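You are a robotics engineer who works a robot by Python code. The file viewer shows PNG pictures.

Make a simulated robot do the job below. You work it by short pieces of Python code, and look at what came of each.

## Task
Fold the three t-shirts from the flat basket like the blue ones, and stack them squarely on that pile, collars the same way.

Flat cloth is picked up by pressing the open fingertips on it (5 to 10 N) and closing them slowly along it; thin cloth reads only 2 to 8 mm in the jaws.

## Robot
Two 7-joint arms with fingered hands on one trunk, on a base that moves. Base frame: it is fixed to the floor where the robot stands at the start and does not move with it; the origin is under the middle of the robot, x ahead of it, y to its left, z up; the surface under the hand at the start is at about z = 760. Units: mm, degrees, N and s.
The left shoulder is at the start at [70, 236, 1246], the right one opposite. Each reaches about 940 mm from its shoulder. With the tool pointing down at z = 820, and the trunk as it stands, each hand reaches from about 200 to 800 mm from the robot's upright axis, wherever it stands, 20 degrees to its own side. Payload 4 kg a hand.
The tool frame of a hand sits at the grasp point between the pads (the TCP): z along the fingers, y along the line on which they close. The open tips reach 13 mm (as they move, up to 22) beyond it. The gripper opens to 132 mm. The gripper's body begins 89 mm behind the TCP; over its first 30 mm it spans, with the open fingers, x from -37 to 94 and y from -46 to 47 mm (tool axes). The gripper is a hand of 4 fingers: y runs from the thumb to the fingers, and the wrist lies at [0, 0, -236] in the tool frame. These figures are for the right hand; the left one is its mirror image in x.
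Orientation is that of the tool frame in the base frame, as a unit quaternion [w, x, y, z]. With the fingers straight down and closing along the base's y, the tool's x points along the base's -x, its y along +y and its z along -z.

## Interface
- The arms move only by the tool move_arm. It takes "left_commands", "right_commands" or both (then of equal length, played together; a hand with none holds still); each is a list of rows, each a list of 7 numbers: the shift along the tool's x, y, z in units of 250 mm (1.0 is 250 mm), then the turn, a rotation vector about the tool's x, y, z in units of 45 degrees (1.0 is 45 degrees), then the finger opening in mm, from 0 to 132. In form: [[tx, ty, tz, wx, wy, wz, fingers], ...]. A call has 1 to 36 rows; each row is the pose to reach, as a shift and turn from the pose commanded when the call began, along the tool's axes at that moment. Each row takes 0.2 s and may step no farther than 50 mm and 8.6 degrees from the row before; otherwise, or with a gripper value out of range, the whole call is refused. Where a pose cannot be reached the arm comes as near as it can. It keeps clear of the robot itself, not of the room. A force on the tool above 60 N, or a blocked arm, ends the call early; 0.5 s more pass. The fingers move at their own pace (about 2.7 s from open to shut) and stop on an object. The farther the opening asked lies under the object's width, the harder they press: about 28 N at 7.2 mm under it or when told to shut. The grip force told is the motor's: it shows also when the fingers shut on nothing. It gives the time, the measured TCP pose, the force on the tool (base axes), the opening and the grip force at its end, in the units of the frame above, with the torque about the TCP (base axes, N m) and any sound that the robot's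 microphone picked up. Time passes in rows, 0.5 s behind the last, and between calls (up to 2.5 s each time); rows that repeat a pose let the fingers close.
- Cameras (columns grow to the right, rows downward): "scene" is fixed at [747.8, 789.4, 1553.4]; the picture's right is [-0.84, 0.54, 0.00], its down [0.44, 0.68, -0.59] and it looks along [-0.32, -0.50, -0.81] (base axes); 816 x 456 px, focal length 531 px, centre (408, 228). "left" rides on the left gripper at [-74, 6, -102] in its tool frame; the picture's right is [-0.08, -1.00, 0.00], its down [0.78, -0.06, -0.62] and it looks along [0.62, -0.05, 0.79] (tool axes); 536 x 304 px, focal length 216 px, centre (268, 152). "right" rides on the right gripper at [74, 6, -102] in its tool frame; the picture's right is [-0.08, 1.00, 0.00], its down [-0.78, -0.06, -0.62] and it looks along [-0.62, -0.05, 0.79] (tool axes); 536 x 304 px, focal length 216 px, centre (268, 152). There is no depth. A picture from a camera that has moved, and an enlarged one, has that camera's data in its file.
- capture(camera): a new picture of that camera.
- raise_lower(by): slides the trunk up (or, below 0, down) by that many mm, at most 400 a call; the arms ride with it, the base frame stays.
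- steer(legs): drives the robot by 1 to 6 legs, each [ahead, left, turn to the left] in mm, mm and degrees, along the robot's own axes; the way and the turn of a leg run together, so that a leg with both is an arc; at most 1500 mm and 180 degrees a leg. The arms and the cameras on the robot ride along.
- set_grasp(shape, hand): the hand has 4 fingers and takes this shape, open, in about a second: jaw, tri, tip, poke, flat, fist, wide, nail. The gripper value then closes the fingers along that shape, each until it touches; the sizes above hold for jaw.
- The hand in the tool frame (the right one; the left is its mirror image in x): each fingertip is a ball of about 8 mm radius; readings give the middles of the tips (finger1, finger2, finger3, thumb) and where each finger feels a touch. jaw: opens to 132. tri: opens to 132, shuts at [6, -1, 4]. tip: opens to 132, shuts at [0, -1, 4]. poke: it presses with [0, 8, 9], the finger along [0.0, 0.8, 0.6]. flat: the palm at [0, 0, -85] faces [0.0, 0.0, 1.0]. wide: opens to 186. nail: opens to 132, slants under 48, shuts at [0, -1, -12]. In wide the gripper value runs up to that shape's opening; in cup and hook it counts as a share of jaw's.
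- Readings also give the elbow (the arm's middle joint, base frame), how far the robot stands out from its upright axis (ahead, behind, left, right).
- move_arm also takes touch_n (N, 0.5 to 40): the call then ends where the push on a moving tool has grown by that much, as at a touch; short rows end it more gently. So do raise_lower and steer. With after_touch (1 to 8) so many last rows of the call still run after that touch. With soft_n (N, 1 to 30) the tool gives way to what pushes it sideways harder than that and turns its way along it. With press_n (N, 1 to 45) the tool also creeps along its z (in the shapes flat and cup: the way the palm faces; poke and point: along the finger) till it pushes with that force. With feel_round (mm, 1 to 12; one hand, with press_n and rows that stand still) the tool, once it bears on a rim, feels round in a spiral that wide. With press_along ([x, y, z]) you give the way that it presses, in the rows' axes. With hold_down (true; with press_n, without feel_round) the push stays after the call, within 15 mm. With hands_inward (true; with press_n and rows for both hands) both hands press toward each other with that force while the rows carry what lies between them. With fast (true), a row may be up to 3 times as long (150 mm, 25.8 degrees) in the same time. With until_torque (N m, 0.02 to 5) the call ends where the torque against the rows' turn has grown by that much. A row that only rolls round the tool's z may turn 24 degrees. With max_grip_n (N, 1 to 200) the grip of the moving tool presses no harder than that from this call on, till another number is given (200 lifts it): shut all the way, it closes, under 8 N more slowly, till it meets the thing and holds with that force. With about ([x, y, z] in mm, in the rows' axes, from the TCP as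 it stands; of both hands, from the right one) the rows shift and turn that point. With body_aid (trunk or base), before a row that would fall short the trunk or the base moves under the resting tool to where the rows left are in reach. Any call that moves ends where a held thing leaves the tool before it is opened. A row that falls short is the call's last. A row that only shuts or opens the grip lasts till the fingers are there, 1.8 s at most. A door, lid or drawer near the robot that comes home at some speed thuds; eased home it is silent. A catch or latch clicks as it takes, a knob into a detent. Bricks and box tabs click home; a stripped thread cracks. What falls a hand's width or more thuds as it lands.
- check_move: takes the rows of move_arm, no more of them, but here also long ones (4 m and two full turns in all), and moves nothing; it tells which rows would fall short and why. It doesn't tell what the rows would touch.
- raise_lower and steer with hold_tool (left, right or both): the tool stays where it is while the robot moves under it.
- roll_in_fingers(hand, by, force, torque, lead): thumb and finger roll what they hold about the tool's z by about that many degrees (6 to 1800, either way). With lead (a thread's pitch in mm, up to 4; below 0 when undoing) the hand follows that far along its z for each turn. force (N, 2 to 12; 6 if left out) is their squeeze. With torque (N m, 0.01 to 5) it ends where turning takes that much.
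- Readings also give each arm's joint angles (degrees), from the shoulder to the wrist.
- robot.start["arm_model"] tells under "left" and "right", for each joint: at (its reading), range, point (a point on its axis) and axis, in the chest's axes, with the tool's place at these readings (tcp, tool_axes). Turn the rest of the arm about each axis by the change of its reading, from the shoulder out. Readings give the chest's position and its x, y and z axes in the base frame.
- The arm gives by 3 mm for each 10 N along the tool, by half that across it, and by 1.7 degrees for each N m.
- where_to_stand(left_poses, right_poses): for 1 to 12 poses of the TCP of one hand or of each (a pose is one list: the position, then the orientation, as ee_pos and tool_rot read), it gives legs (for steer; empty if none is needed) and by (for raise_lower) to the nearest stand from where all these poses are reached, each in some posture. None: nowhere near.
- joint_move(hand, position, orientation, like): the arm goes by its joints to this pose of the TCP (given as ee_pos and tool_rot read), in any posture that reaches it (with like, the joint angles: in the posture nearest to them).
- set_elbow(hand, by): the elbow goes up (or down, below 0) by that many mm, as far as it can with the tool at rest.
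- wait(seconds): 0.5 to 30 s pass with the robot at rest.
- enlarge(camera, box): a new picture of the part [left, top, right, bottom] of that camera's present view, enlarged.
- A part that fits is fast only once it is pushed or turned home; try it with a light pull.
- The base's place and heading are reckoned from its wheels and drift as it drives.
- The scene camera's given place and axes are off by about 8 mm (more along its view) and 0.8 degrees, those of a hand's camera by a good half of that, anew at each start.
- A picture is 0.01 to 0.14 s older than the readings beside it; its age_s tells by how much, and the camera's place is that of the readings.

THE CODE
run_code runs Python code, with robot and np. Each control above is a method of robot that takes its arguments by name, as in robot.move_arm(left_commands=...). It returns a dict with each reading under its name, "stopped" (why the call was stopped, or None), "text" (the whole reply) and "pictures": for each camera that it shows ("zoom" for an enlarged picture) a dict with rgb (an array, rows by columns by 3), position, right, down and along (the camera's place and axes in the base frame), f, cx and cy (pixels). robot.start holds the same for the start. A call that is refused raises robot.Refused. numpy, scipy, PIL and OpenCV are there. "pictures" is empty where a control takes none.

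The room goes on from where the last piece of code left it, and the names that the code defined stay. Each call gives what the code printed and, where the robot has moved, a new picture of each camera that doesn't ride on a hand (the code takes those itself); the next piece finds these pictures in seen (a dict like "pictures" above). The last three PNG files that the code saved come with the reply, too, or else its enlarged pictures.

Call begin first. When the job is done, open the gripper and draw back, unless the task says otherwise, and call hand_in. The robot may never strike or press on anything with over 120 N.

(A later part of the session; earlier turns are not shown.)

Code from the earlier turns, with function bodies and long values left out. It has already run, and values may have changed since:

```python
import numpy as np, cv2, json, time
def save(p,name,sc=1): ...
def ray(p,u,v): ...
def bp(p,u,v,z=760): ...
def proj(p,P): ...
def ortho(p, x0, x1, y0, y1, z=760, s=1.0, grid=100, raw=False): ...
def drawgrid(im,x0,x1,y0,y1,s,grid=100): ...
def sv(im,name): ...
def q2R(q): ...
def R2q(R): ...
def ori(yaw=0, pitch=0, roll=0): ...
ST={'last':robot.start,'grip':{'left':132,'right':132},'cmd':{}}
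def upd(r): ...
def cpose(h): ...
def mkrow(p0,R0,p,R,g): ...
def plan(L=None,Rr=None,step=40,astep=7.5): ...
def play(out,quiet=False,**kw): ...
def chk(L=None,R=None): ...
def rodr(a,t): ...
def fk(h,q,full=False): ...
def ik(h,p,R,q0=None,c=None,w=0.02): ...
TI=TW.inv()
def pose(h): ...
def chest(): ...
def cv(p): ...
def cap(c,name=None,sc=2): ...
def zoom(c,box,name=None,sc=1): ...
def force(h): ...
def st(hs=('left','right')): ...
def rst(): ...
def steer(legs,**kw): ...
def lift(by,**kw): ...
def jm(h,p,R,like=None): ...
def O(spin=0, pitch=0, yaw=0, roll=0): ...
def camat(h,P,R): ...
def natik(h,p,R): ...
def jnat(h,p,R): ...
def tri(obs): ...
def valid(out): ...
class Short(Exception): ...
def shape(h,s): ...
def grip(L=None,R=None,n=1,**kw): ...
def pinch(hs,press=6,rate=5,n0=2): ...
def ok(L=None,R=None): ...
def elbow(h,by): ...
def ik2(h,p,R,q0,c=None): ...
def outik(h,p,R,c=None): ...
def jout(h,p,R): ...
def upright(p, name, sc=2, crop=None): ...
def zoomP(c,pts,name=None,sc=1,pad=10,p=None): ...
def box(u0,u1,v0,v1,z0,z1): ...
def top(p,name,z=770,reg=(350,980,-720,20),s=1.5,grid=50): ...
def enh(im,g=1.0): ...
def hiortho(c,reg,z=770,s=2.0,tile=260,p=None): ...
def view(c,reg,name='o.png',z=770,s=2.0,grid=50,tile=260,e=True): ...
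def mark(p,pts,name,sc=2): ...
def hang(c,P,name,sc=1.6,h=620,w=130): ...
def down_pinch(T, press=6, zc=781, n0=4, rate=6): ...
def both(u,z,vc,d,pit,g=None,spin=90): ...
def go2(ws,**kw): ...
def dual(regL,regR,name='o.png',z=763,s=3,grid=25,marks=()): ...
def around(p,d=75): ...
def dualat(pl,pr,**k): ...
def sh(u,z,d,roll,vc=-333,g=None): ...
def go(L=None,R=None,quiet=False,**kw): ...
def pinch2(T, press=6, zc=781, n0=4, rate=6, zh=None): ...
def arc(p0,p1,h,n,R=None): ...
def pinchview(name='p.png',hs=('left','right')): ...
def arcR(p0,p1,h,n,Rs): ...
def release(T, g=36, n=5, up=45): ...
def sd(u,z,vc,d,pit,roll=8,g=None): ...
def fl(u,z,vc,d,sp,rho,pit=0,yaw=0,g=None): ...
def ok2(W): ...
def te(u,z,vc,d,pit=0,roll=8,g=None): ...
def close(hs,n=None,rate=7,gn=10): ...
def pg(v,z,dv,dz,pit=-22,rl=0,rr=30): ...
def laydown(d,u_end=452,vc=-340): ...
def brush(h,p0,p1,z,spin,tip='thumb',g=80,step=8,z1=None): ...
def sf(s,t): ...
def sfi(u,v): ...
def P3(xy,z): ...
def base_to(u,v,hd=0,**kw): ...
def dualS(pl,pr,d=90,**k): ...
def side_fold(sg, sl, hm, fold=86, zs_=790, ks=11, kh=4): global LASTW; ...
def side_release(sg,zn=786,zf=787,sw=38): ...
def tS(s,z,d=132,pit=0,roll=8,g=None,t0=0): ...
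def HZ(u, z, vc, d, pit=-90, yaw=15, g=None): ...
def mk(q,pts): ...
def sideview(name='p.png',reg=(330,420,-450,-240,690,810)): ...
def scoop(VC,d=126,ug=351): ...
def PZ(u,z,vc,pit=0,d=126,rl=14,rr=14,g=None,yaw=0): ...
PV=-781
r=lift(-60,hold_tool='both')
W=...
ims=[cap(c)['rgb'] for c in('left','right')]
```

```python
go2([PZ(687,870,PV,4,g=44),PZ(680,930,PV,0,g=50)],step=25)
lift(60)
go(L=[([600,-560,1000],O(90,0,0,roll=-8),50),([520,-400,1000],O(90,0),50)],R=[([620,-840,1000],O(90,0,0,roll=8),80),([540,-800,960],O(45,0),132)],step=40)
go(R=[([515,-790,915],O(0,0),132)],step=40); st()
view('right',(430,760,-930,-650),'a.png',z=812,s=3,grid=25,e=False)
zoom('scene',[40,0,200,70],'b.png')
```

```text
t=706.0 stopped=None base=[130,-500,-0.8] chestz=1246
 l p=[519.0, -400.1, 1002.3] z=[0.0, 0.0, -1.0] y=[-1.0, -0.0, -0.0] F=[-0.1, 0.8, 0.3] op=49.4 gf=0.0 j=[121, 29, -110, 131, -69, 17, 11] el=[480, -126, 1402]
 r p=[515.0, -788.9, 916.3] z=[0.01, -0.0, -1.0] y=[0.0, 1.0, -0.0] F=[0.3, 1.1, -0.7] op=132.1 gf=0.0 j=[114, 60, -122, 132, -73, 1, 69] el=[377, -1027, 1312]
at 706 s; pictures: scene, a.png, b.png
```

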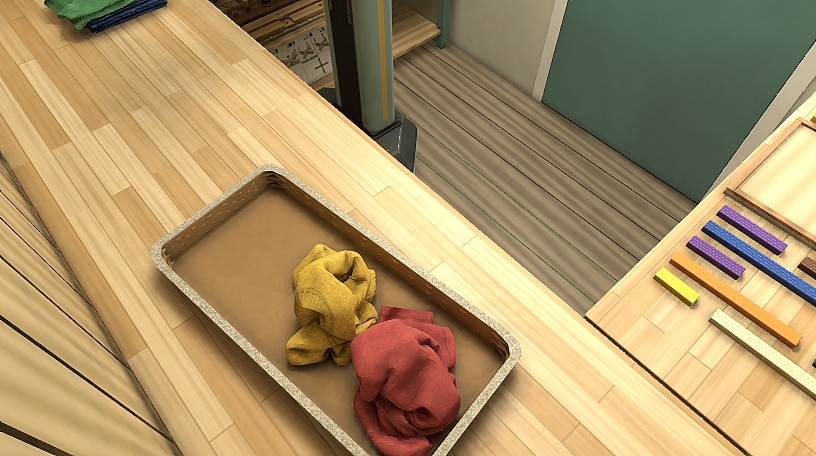

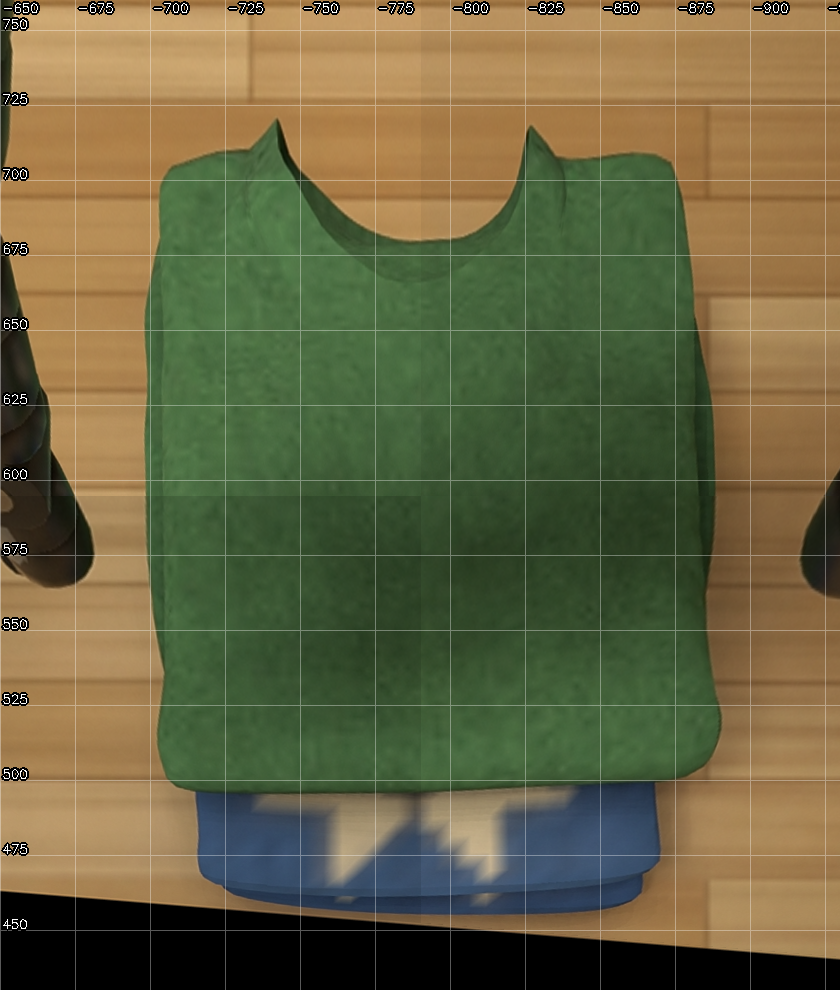

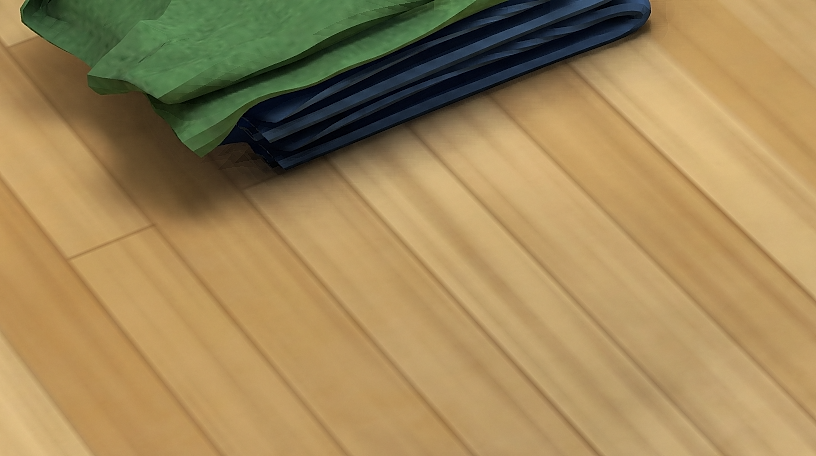

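```python
L=[([600,-520,930],O(90,0,0,roll=-15),110),([660,-630,850],O(90,0,0,roll=-35),110),([660,-640,810],O(90,0,0,roll=-35),110)]
R=[([600,-880,930],O(50,0,0,roll=10),110),([660,-945,870],O(90,0,0,roll=35),110),([660,-940,810],O(90,0,0,roll=35),110)]
print(ok(L=L,R=R))
go(L=L,R=R,step=40); st()
pl=upright(cap('left'),None,1.7); pr=upright(cap('right'),None,1.7)
h=min(pl['rgb'].shape[0],pr['rgb'].shape[0]); w=min(pl['rgb'].shape[1],pr['rgb'].shape[1])
sv(pl['rgb'],'a.png'); sv(pr['rgb'],'b.png')
```

```text
ok
t=710.4 stopped=None base=[130,-500,-0.8] chestz=1248
 l p=[660.4, -640.8, 811.9] z=[-0.0, -0.57, -0.82] y=[-1.0, 0.0, -0.0] F=[-0.3, -0.9, 0.5] op=110.7 gf=0.0 j=[84, 11, -114, 82, -30, 8, -17] el=[546, -230, 1199]
 r p=[661.3, -937.8, 812.2] z=[0.01, 0.58, -0.82] y=[-1.0, -0.0, -0.01] F=[-1.1, -0.4, -0.4] op=109.7 gf=0.0 j=[87, 58, -123, 62, -50, 49, -78] el=[397, -1020, 1222]
at 710 s; pictures: scene, a.png, b.png
```

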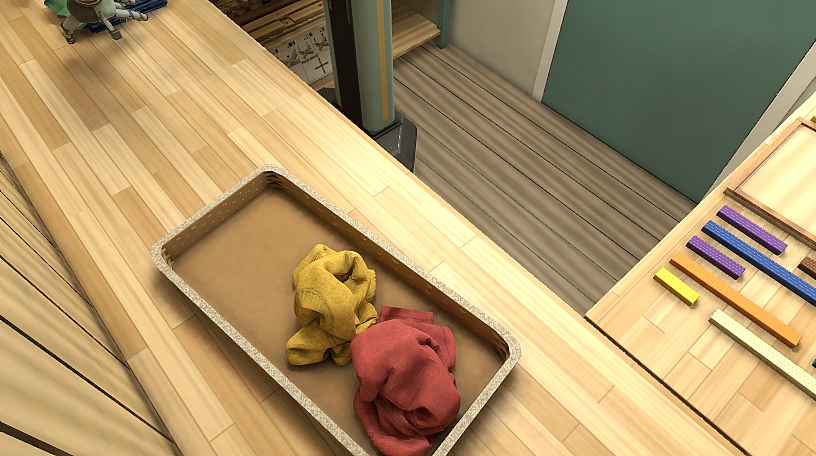

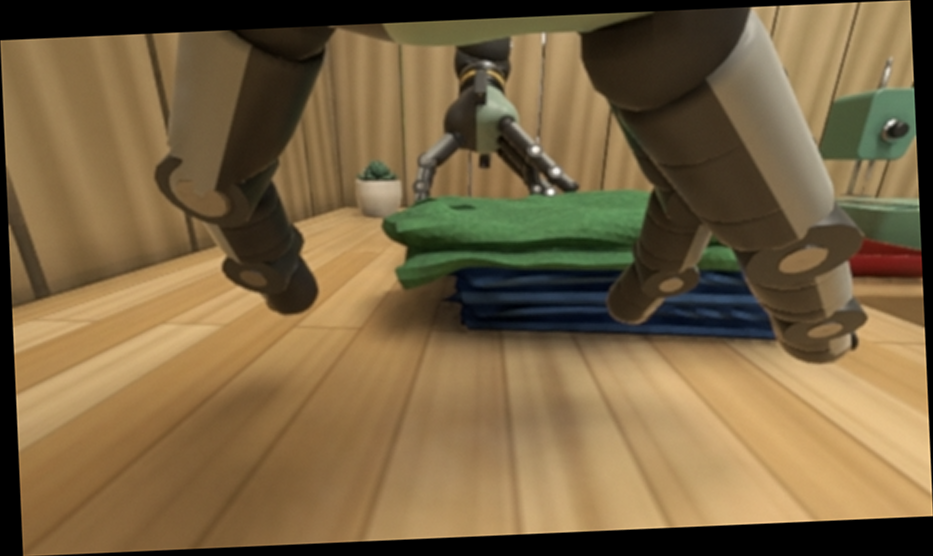

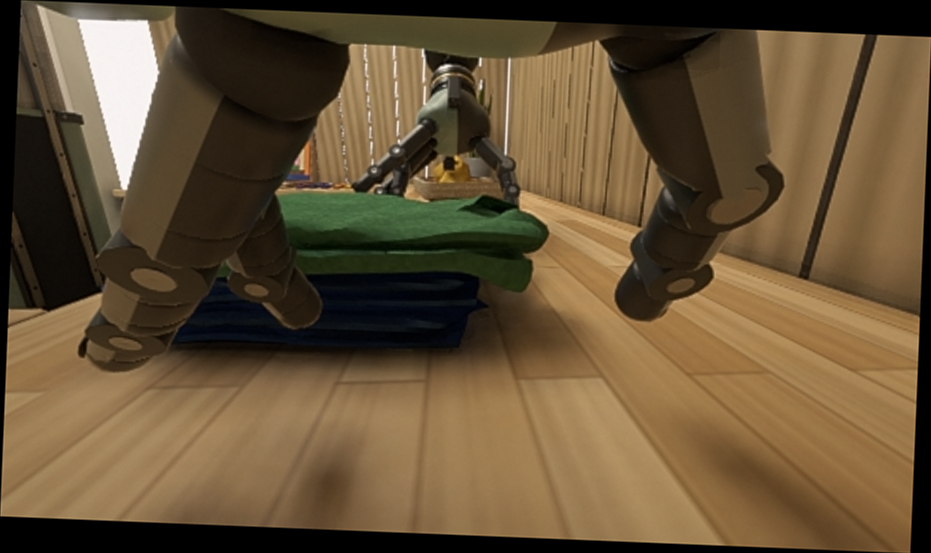

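```python
def sideortho(c,v,u0,u1,z0,z1,s=5,grid=10,gain=1.0,p=None):
    p=p or zoomP(c,box(u0,u1,v,v,z0,z1),pad=3)
    W=int((u1-u0)*s);H=int((z1-z0)*s)
    uu=u0+(np.arange(W)+.5)/s; zz=z1-(np.arange(H)+.5)/s
    U,Z=np.meshgrid(uu,zz)
    uv,a=proj(p,np.stack([U,np.full_like(U,v),Z],-1))
    im=cv2.remap(np.asarray(p['rgb']).astype(np.uint8),(uv[...,0]-.5).astype(np.float32),(uv[...,1]-.5).astype(np.float32),cv2.INTER_CUBIC)
    im=(255*(im/255.)**(1/gain)).astype(np.uint8); o=im.copy()
    for u in range(int(np.ceil(u0/grid))*grid,int(u1),grid):
        x=int((u-u0)*s); cv2.line(o,(x,0),(x,H),(255,255,255),1)
    for z in range(int(np.ceil(z0/grid))*grid,int(z1),grid):
        y=int((z1-z)*s); cv2.line(o,(0,y),(W,y),(255,255,255),1)
    im=cv2.addWeighted(im,.75,o,.25,0)
    for u in range(int(np.ceil(u0/grid/2))*grid*2,int(u1),grid*2): cv2.putText(im,str(u),(int((u-u0)*s)-10,10),0,.38,(255,255,255),1)
    for z in range(int(np.ceil(z0/grid))*grid,int(z1),grid): cv2.putText(im,str(z),(0,int((z1-z)*s)+3),0,.38,(255,255,255),1)
    return im
sv(np.vstack([sideortho('left',-702,580,740,750,840,gain=1.4),sideortho('right',-878,580,740,750,840,gain=1.8)]),'a.png')
```

```text
at 710 s; pictures: a.png
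```

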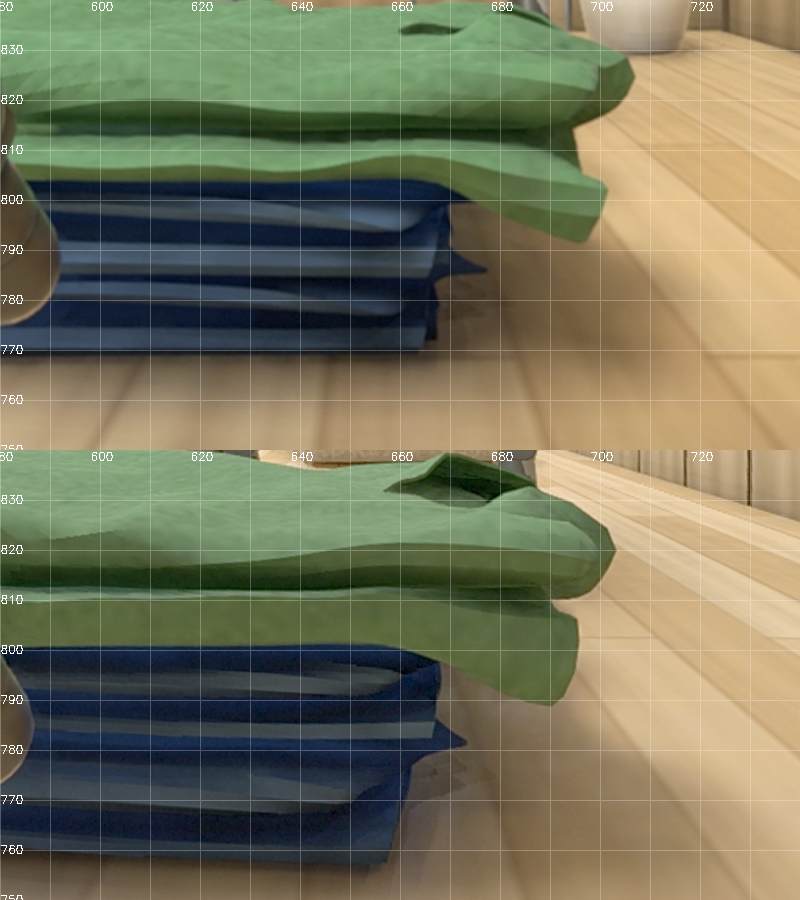

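```python
def SG(u,z,vl,vr,roll=50,g=None,pit=0): return ([u,vl,z],O(180,pit,0,roll=-roll),g),([u,vr,z],O(0,pit,0,roll=roll),g)
go(L=[([660,-630,870],O(90,0,0,roll=-35),110)],R=[([660,-950,870],O(90,0,0,roll=35),110)],step=40)
shape('left','jaw'); shape('right','jaw')
W=[(([670,-630,880],O(135,0,0,roll=-40),100),([670,-950,880],O(45,0,0,roll=40),100)),SG(685,860,-640,-945,50,70),SG(685,812,-660,-925,50,62)]
print(ok2(W))
print(ok2(W+[SG(685,808,-750,-835,50,62),SG(670,880,-730,-855),SG(600,950,-730,-855),SG(500,1000,-730,-855)]))
```

```text
ok
ok
at 713 s; pictures: scene
```

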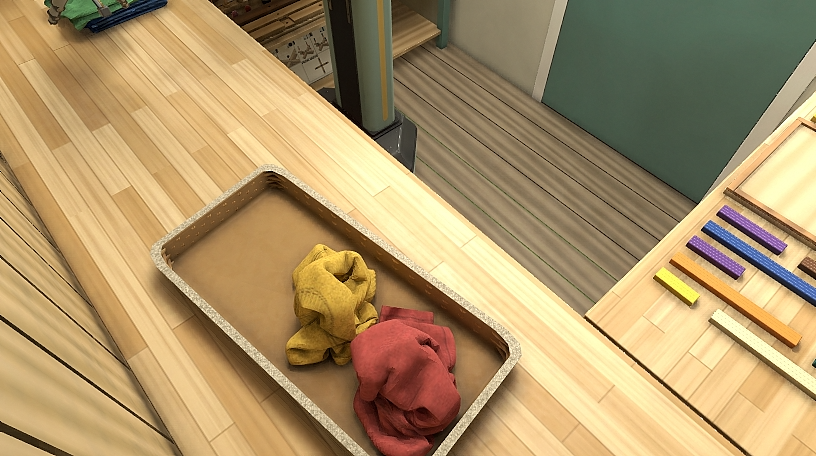

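```python
go2(W[:2]+[SG(686,822,-690,-895,50,62),SG(686,813,-700,-885,50,62)],step=30); st()
def tips():
    for h in('left','right'):
        print(h,np.round(TI.apply(np.array(ST['last'][h+'_fingertips'])) if False else np.array(ST['last'][h+'_fingertips'])).tolist())
tips()
def both_up(name='a.png',sc=1.6):
    a=[upright(cap(c),None,sc)['rgb'] for c in('left','right')]
    h=max(i.shape[0] for i in a)
    a=[np.pad(i,((0,h-i.shape[0]),(0,0),(0,0))) for i in a]
    sv(np.hstack(a),name)
both_up()
zoom('scene',[30,0,190,70],'b.png')
```

```text
t=717.9 stopped=None base=[130,-500,-0.8] chestz=1248
 l p=[687.2, -699.7, 814.1] z=[0.0, -0.76, -0.65] y=[-0.01, -0.65, 0.76] F=[-0.0, -0.2, -0.2] op=62.6 gf=0.1 j=[65, 10, -91, 68, -35, 10, 52] el=[517, -240, 1104]
 r p=[685.6, -884.3, 814.8] z=[-0.0, 0.77, -0.64] y=[-0.0, 0.64, 0.77] F=[-0.2, -0.1, 0.2] op=60.8 gf=0.1 j=[73, 43, -108, 33, -70, 67, -11] el=[452, -956, 1162]
left [[-23.0, 40.0, 5.0], [-0.0, 39.0, 5.0], [23.0, 39.0, 5.0], [0.0, -41.0, 4.0]]
right [[23.0, 39.0, 5.0], [-0.0, 38.0, 5.0], [-23.0, 38.0, 5.0], [-0.0, -40.0, 3.0]]
at 718 s; pictures: scene, a.png, b.png
```

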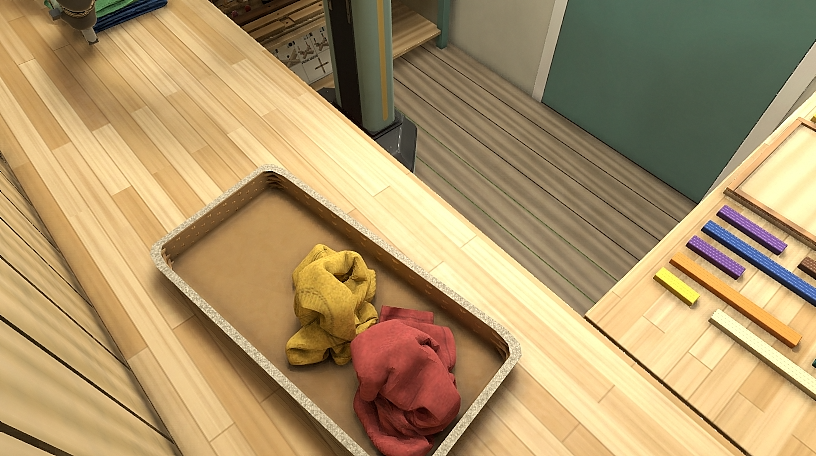

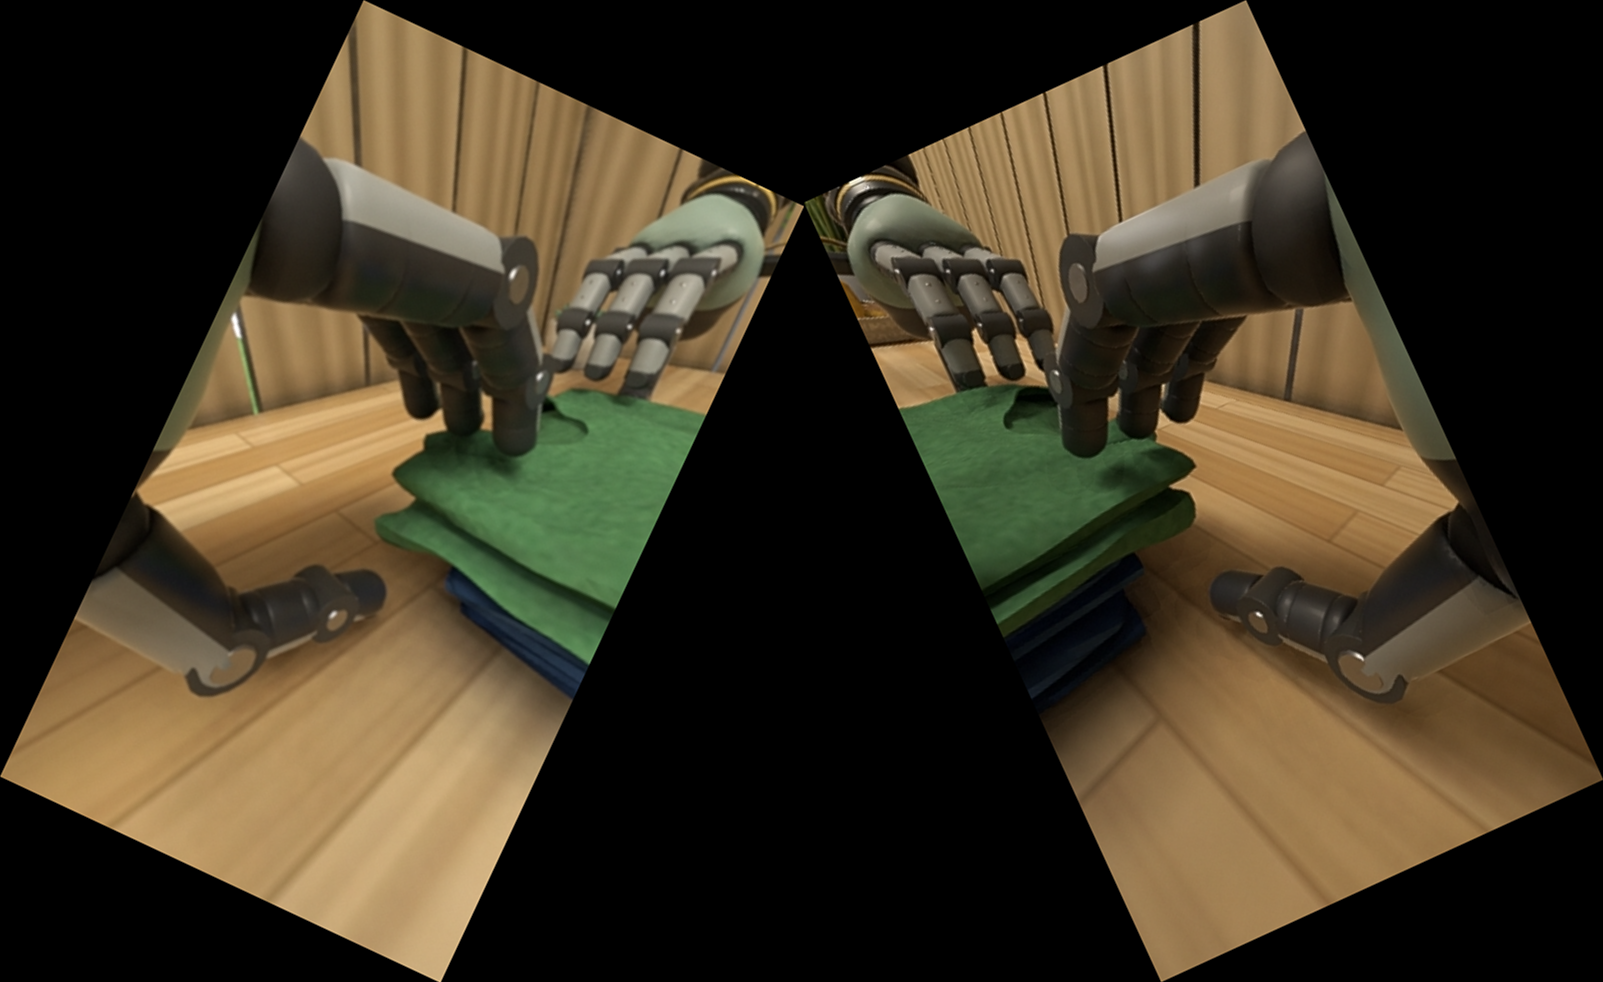

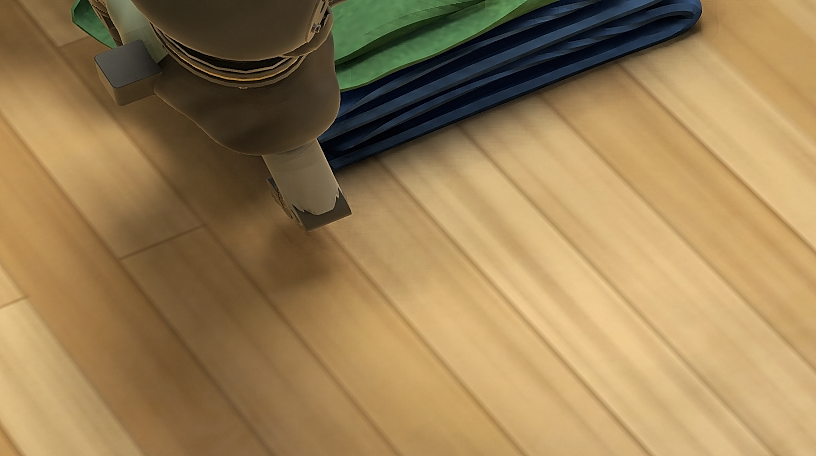

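```python
go2([SG(684,809,-708,-877,47,64)],step=10); st()
go2([SG(684,809,-748,-837,47,64)],step=9); st()
both_up()
```

```text
t=718.6 stopped=None base=[130,-500,-0.8] chestz=1248
 l p=[685.9, -708.6, 811.6] z=[0.01, -0.73, -0.68] y=[-0.0, -0.68, 0.73] F=[-0.4, -0.7, -0.1] op=64.1 gf=0.1 j=[66, 8, -92, 67, -37, 8, 53] el=[518, -257, 1107]
 r p=[682.7, -875.0, 811.5] z=[-0.0, 0.74, -0.68] y=[-0.0, 0.68, 0.74] F=[0.4, 0.2, 0.2] op=63.4 gf=0.2 j=[70, 47, -95, 40, -74, 53, -10] el=[436, -974, 1157]
t=720.1 stopped=None base=[130,-500,-0.8] chestz=1247
 l p=[684.7, -749.8, 811.0] z=[0.0, -0.73, -0.68] y=[-0.0, -0.68, 0.73] F=[-0.1, 0.7, 0.2] op=64.3 gf=0.1 j=[66, 1, -92, 60, -37, 8, 54] el=[523, -296, 1108]
 r p=[682.7, -835.1, 811.1] z=[-0.0, 0.74, -0.68] y=[-0.0, 0.68, 0.74] F=[1.3, 0.0, 0.8] op=63.7 gf=0.1 j=[66, 51, -85, 54, -68, 43, 1] el=[413, -994, 1153]
at 720 s; pictures: scene, a.png
```

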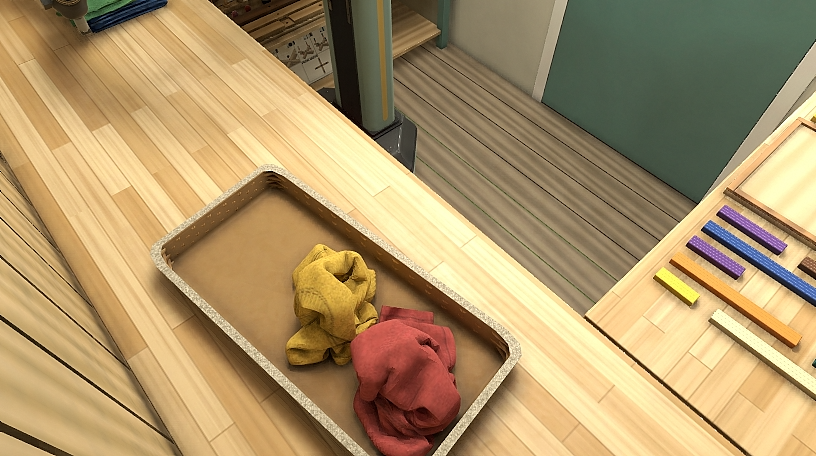

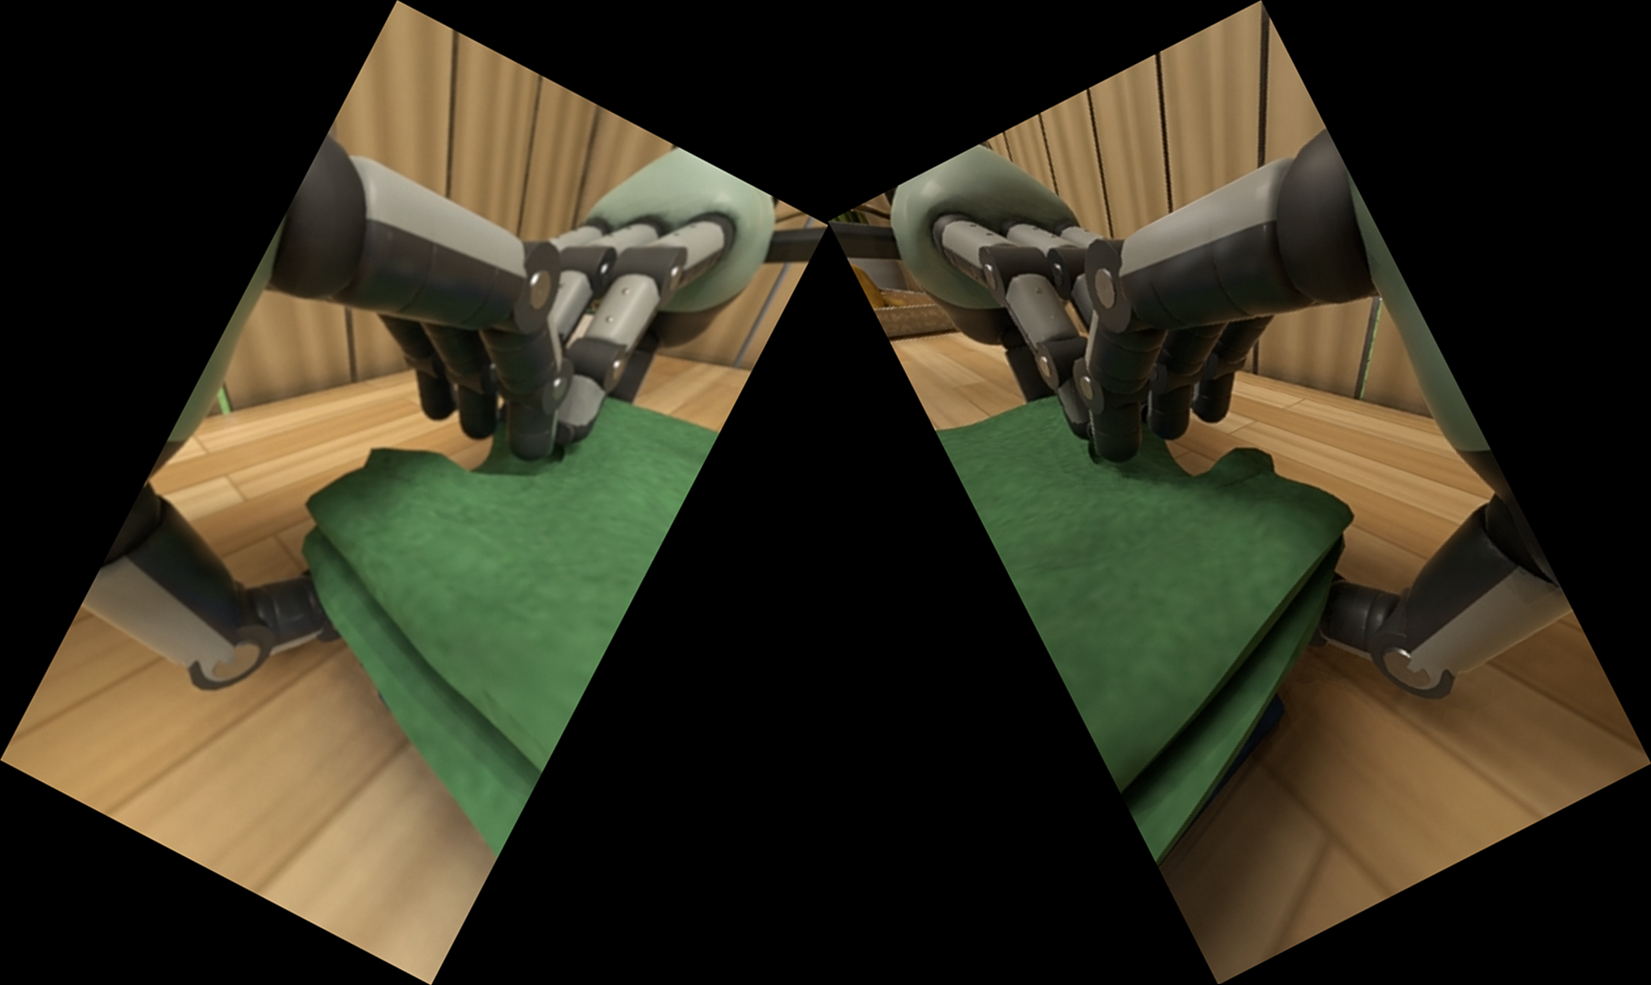

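```python
def sideclose(u,vtl,vtr,z0,z1,g0=64,r0=47,r1=60,n=9,pit=0):
    W=[]
    for i in range(1,n+1):
        f=i/n; g=g0*(1-f); ro=r0+(r1-r0)*f; a=np.radians(ro); ge=max(g,6)
        off=(ge/2+10)*np.cos(a)-4*np.sin(a)
        W.append(SG(u,z0+(z1-z0)*f,vtl-off,vtr+off,ro,g,pit))
    return W+[W[-1]]*3
W=sideclose(684,-723,-862,809,830)
print(ok2(W))
r=go2(W,check=False,max_grip_n=12); st(); tips()
both_up()
```

```text
ok
t=723.1 stopped=None base=[130,-500,-0.8] chestz=1248
 l p=[685.6, -727.3, 834.4] z=[0.0, -0.87, -0.5] y=[-0.0, -0.5, 0.87] F=[0.4, 0.1, 0.5] op=9.7 gf=12.0 j=[61, 10, -88, 66, -28, 15, 50] el=[507, -244, 1083]
 r p=[683.4, -857.7, 832.5] z=[-0.0, 0.87, -0.5] y=[-0.0, 0.5, 0.87] F=[-0.1, 0.5, -0.8] op=0.0 gf=11.3 j=[72, 43, -111, 35, -64, 78, -6] el=[449, -959, 1156]
left [[-23.0, 9.0, 4.0], [-0.0, 12.0, 4.0], [23.0, 9.0, 4.0], [-0.0, -9.0, 0.0]]
right [[23.0, 5.0, 6.0], [-0.0, 8.0, 7.0], [-23.0, 3.0, 5.0], [0.0, -13.0, 5.0]]
at 723 s; pictures: scene, a.png
```

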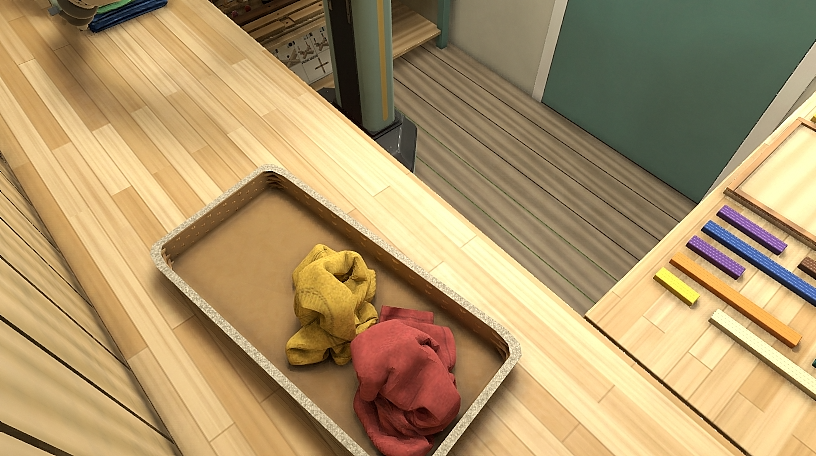

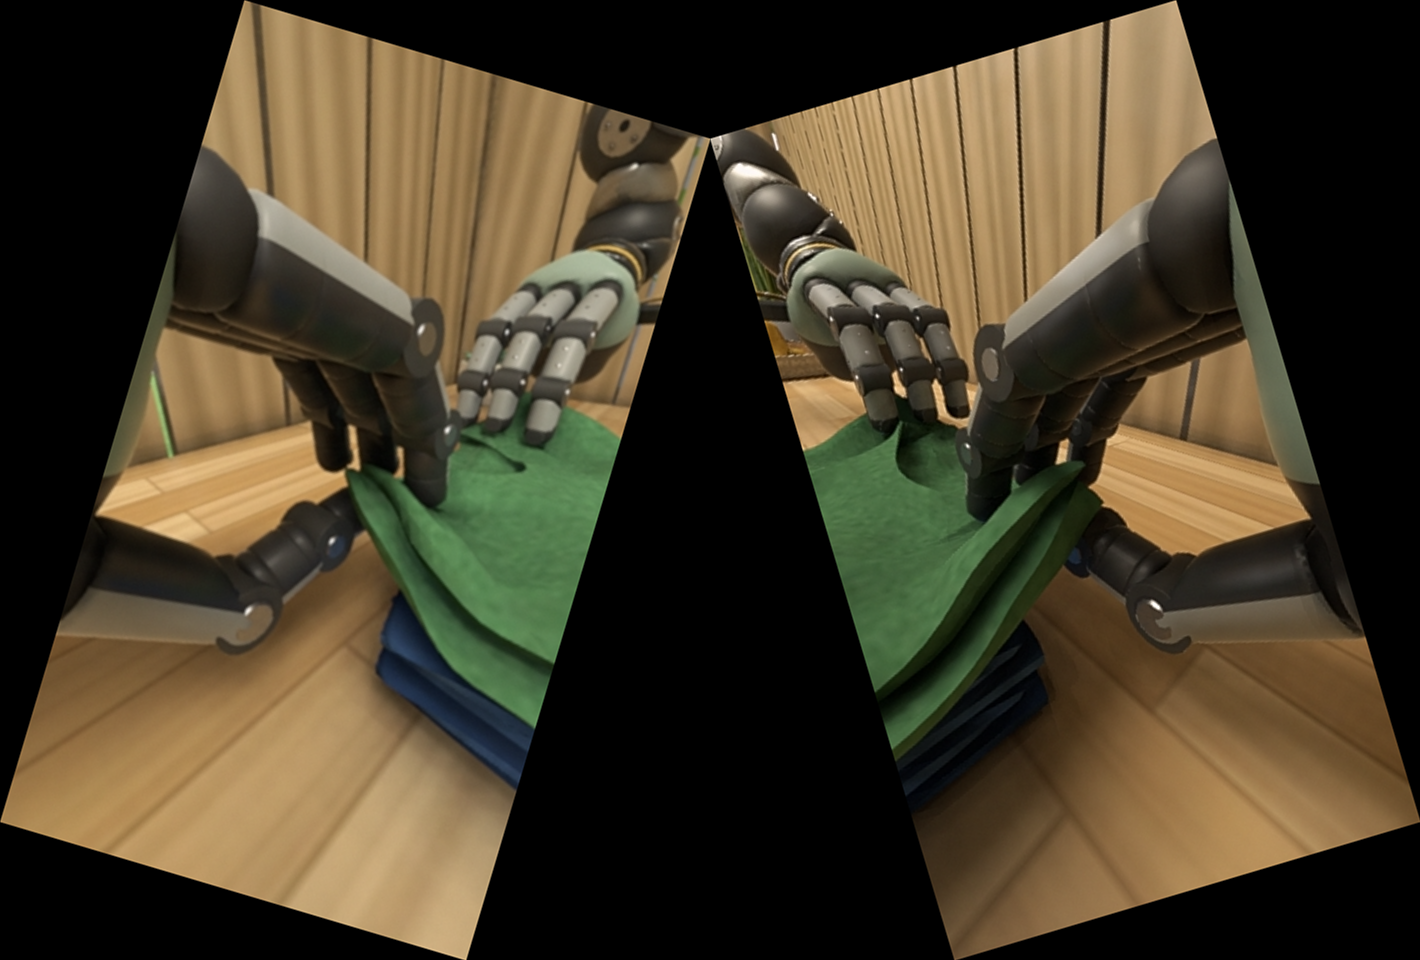

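```python
vl,vr=cpose('left')[0][1],cpose('right')[0][1]; print(vl,vr)
W=[SG(680,855,vl,vr,60,None,-8),SG(662,890,vl,vr,60,None,-20),SG(630,925,vl,vr,60,None,-32)]
W2=[SG(585,955,vl,vr,60,None,-42),SG(540,985,vl,vr,60,None,-50),SG(525,1010,vl,vr,60,None,-55),SG(480,1010,vl,vr,60,None,-55)]
print(ok2(W+W2))
go2(W,step=14); st(); tips()
both_up()
zoom('scene',[30,0,190,70],'b.png')
```

```text
-726.0358983848622 -858.9641016151378
ok
t=726.0 stopped=None base=[130,-500,-0.8] chestz=1250
 l p=[630.1, -728.5, 925.7] z=[0.27, -0.86, -0.42] y=[-0.46, -0.5, 0.73] F=[-0.1, 0.1, 0.1] op=5.6 gf=12.1 j=[63, 21, -92, 101, -13, -17, 31] el=[501, -174, 1097]
 r p=[628.7, -854.7, 926.1] z=[0.27, 0.87, -0.42] y=[-0.46, 0.5, 0.74] F=[-0.5, 0.6, 0.0] op=0.0 gf=12.2 j=[38, 80, -58, 89, -38, 51, 0] el=[260, -1073, 1194]
left [[-24.0, 7.0, 2.0], [0.0, 12.0, 6.0], [23.0, 4.0, 4.0], [0.0, -6.0, 1.0]]
right [[23.0, 2.0, 5.0], [-1.0, 10.0, 7.0], [-23.0, -2.0, 2.0], [-0.0, -9.0, 4.0]]
at 726 s; pictures: scene, a.png, b.png
```

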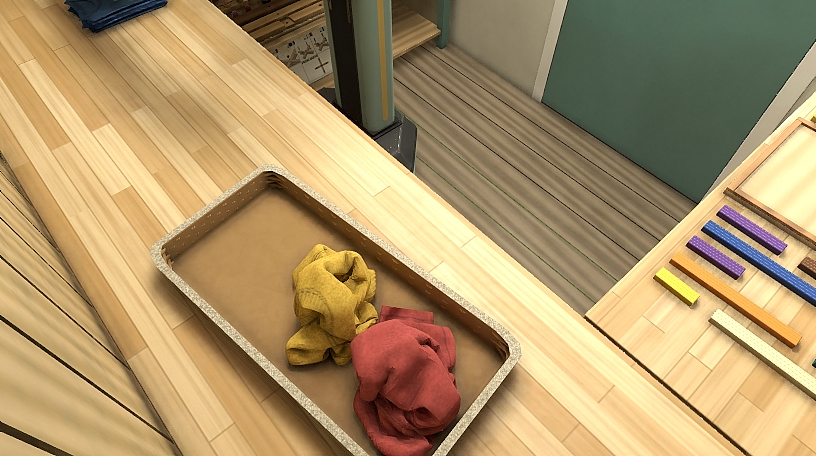

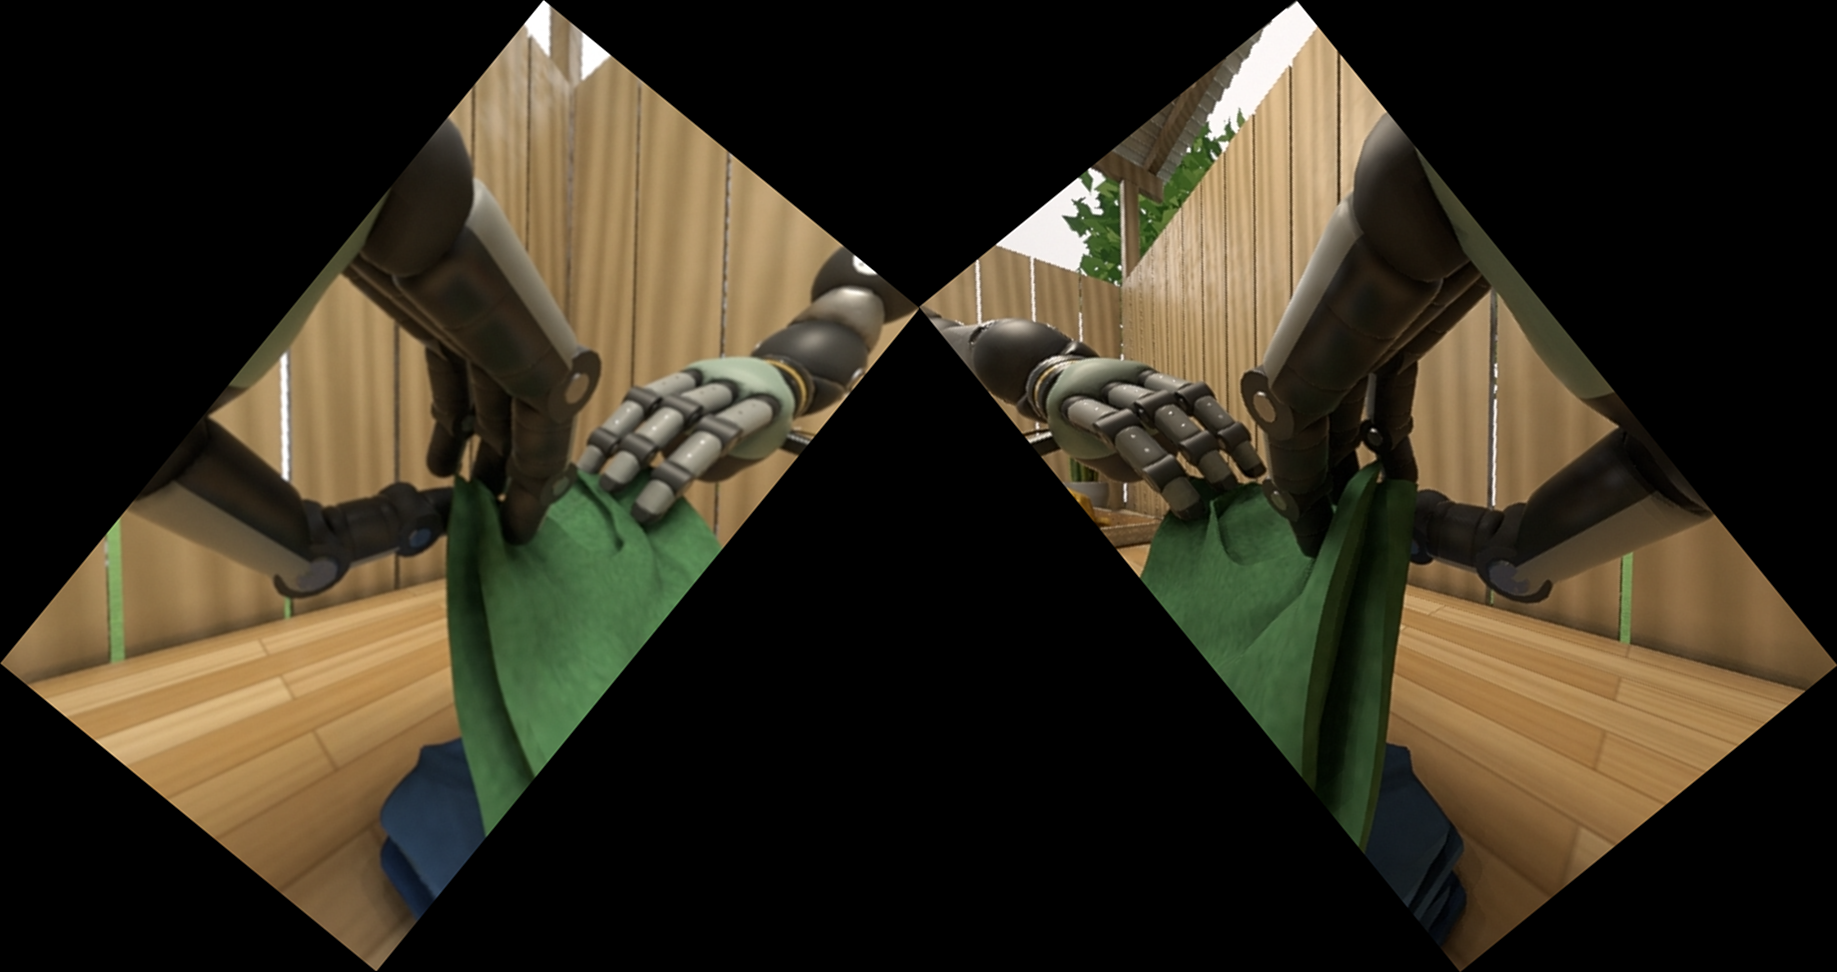

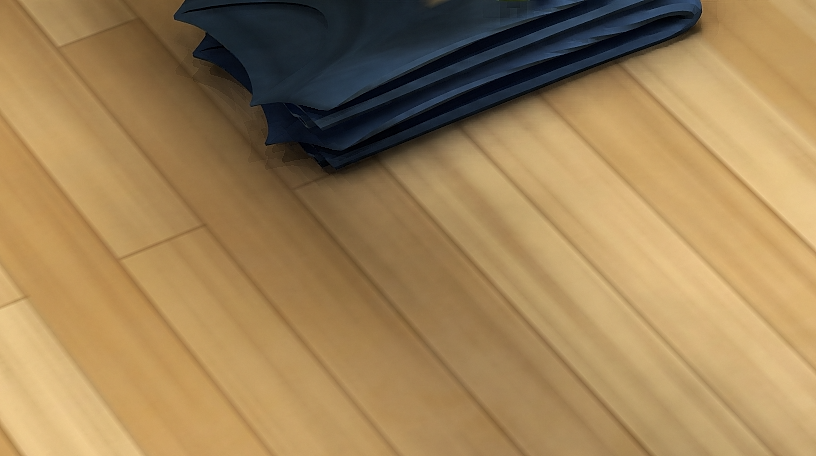

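```python
vl+=2; vr+=2
W=[SG(585,958,vl,vr,60,None,-42),SG(545,990,vl,vr,60,None,-50),SG(525,1015,vl,vr,60,None,-55),SG(468,1015,vl,vr,60,None,-55)]
go2(W,step=16); upd(robot.wait(seconds=1.0)); st()
zoom('scene',[40,0,240,70],'b.png')
W=[SG(468,975,vl,vr,60,None,-55),SG(498,970,vl,vr,60,None,-55),SG(540,937,vl,vr,60,None,-50),SG(580,897,vl,vr,60,None,-40),SG(613,860,vl,vr,60,None,-24),SG(636,838,vl,vr,60,None,-8),SG(651,832,vl,vr,60,None,0)]
print(ok2(W))
go2(W[:3],step=12); st()
zoom('scene',[40,0,240,70],'c.png')
```

```text
t=730.7 stopped=None base=[130,-500,-0.8] chestz=1250
 l p=[468.0, -726.3, 1015.7] z=[0.41, -0.87, -0.29] y=[-0.71, -0.5, 0.5] F=[0.1, 0.3, -0.4] op=5.5 gf=12.1 j=[56, 20, -103, 132, 20, -51, -12] el=[480, -183, 1058]
 r p=[467.3, -854.4, 1017.3] z=[0.41, 0.87, -0.29] y=[-0.71, 0.5, 0.49] F=[0.7, -0.3, -1.1] op=0.0 gf=11.9 j=[26, 116, -81, 122, 22, 53, 2] el=[141, -1065, 1363]
ok
t=734.4 stopped=None base=[130,-500,-0.8] chestz=1250
 l p=[540.5, -724.2, 937.1] z=[0.39, -0.86, -0.32] y=[-0.66, -0.5, 0.56] F=[0.0, 0.0, -0.1] op=5.5 gf=12.2 j=[58, 22, -103, 117, 11, -35, 2] el=[479, -166, 1066]
 r p=[539.5, -856.0, 938.6] z=[0.39, 0.87, -0.32] y=[-0.66, 0.5, 0.55] F=[0.1, -0.0, 0.4] op=0.0 gf=12.0 j=[25, 98, -72, 107, 8, 50, 1] el=[192, -1086, 1268]
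at 735 s; pictures: scene, b.png, c.png
```

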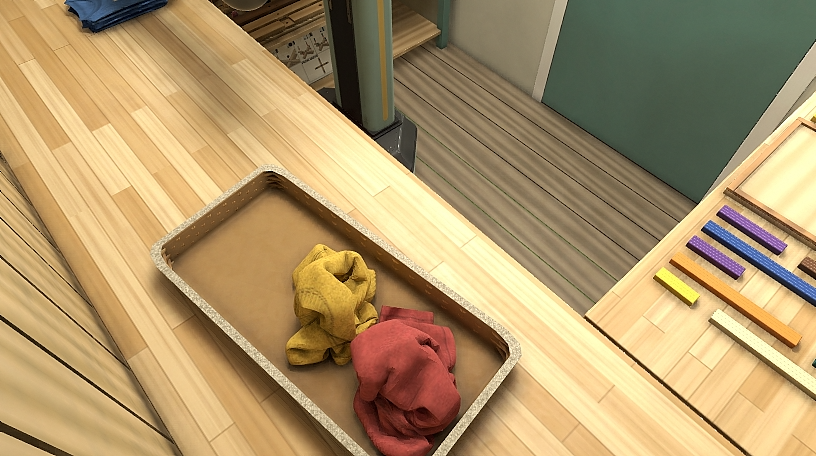

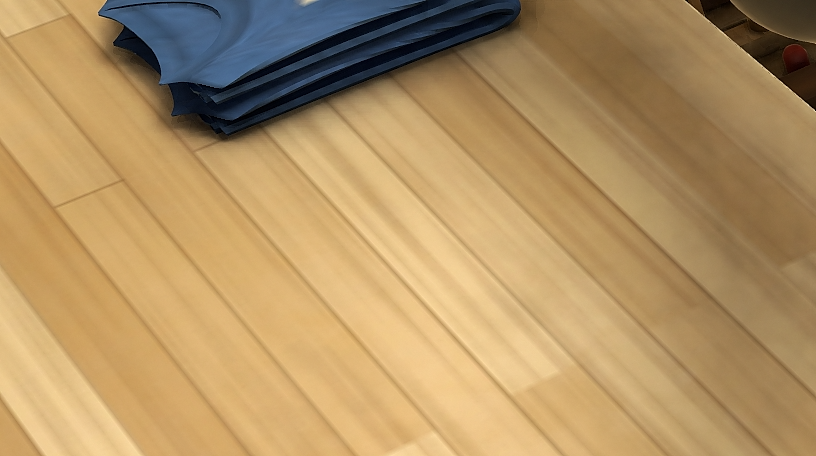

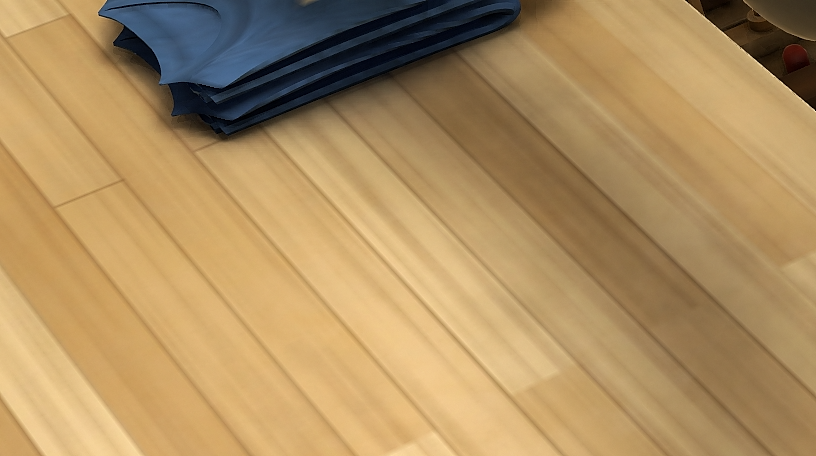

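```python
go2(W[3:6],step=10); st()
both_up()
zoom('scene',[40,0,200,70],'c.png')
```

```text
t=738.2 stopped=None base=[130,-500,-0.8] chestz=1251
 l p=[637.6, -726.1, 839.1] z=[0.07, -0.86, -0.5] y=[-0.12, -0.5, 0.86] F=[-0.7, -0.7, -0.2] op=5.4 gf=12.1 j=[59, 16, -91, 83, -22, 2, 46] el=[493, -206, 1075]
 r p=[635.4, -855.0, 840.0] z=[0.07, 0.87, -0.49] y=[-0.12, 0.5, 0.86] F=[0.3, 0.7, 0.4] op=0.0 gf=11.6 j=[57, 62, -79, 63, -63, 55, -5] el=[352, -1029, 1152]
at 738 s; pictures: scene, a.png, c.png
```

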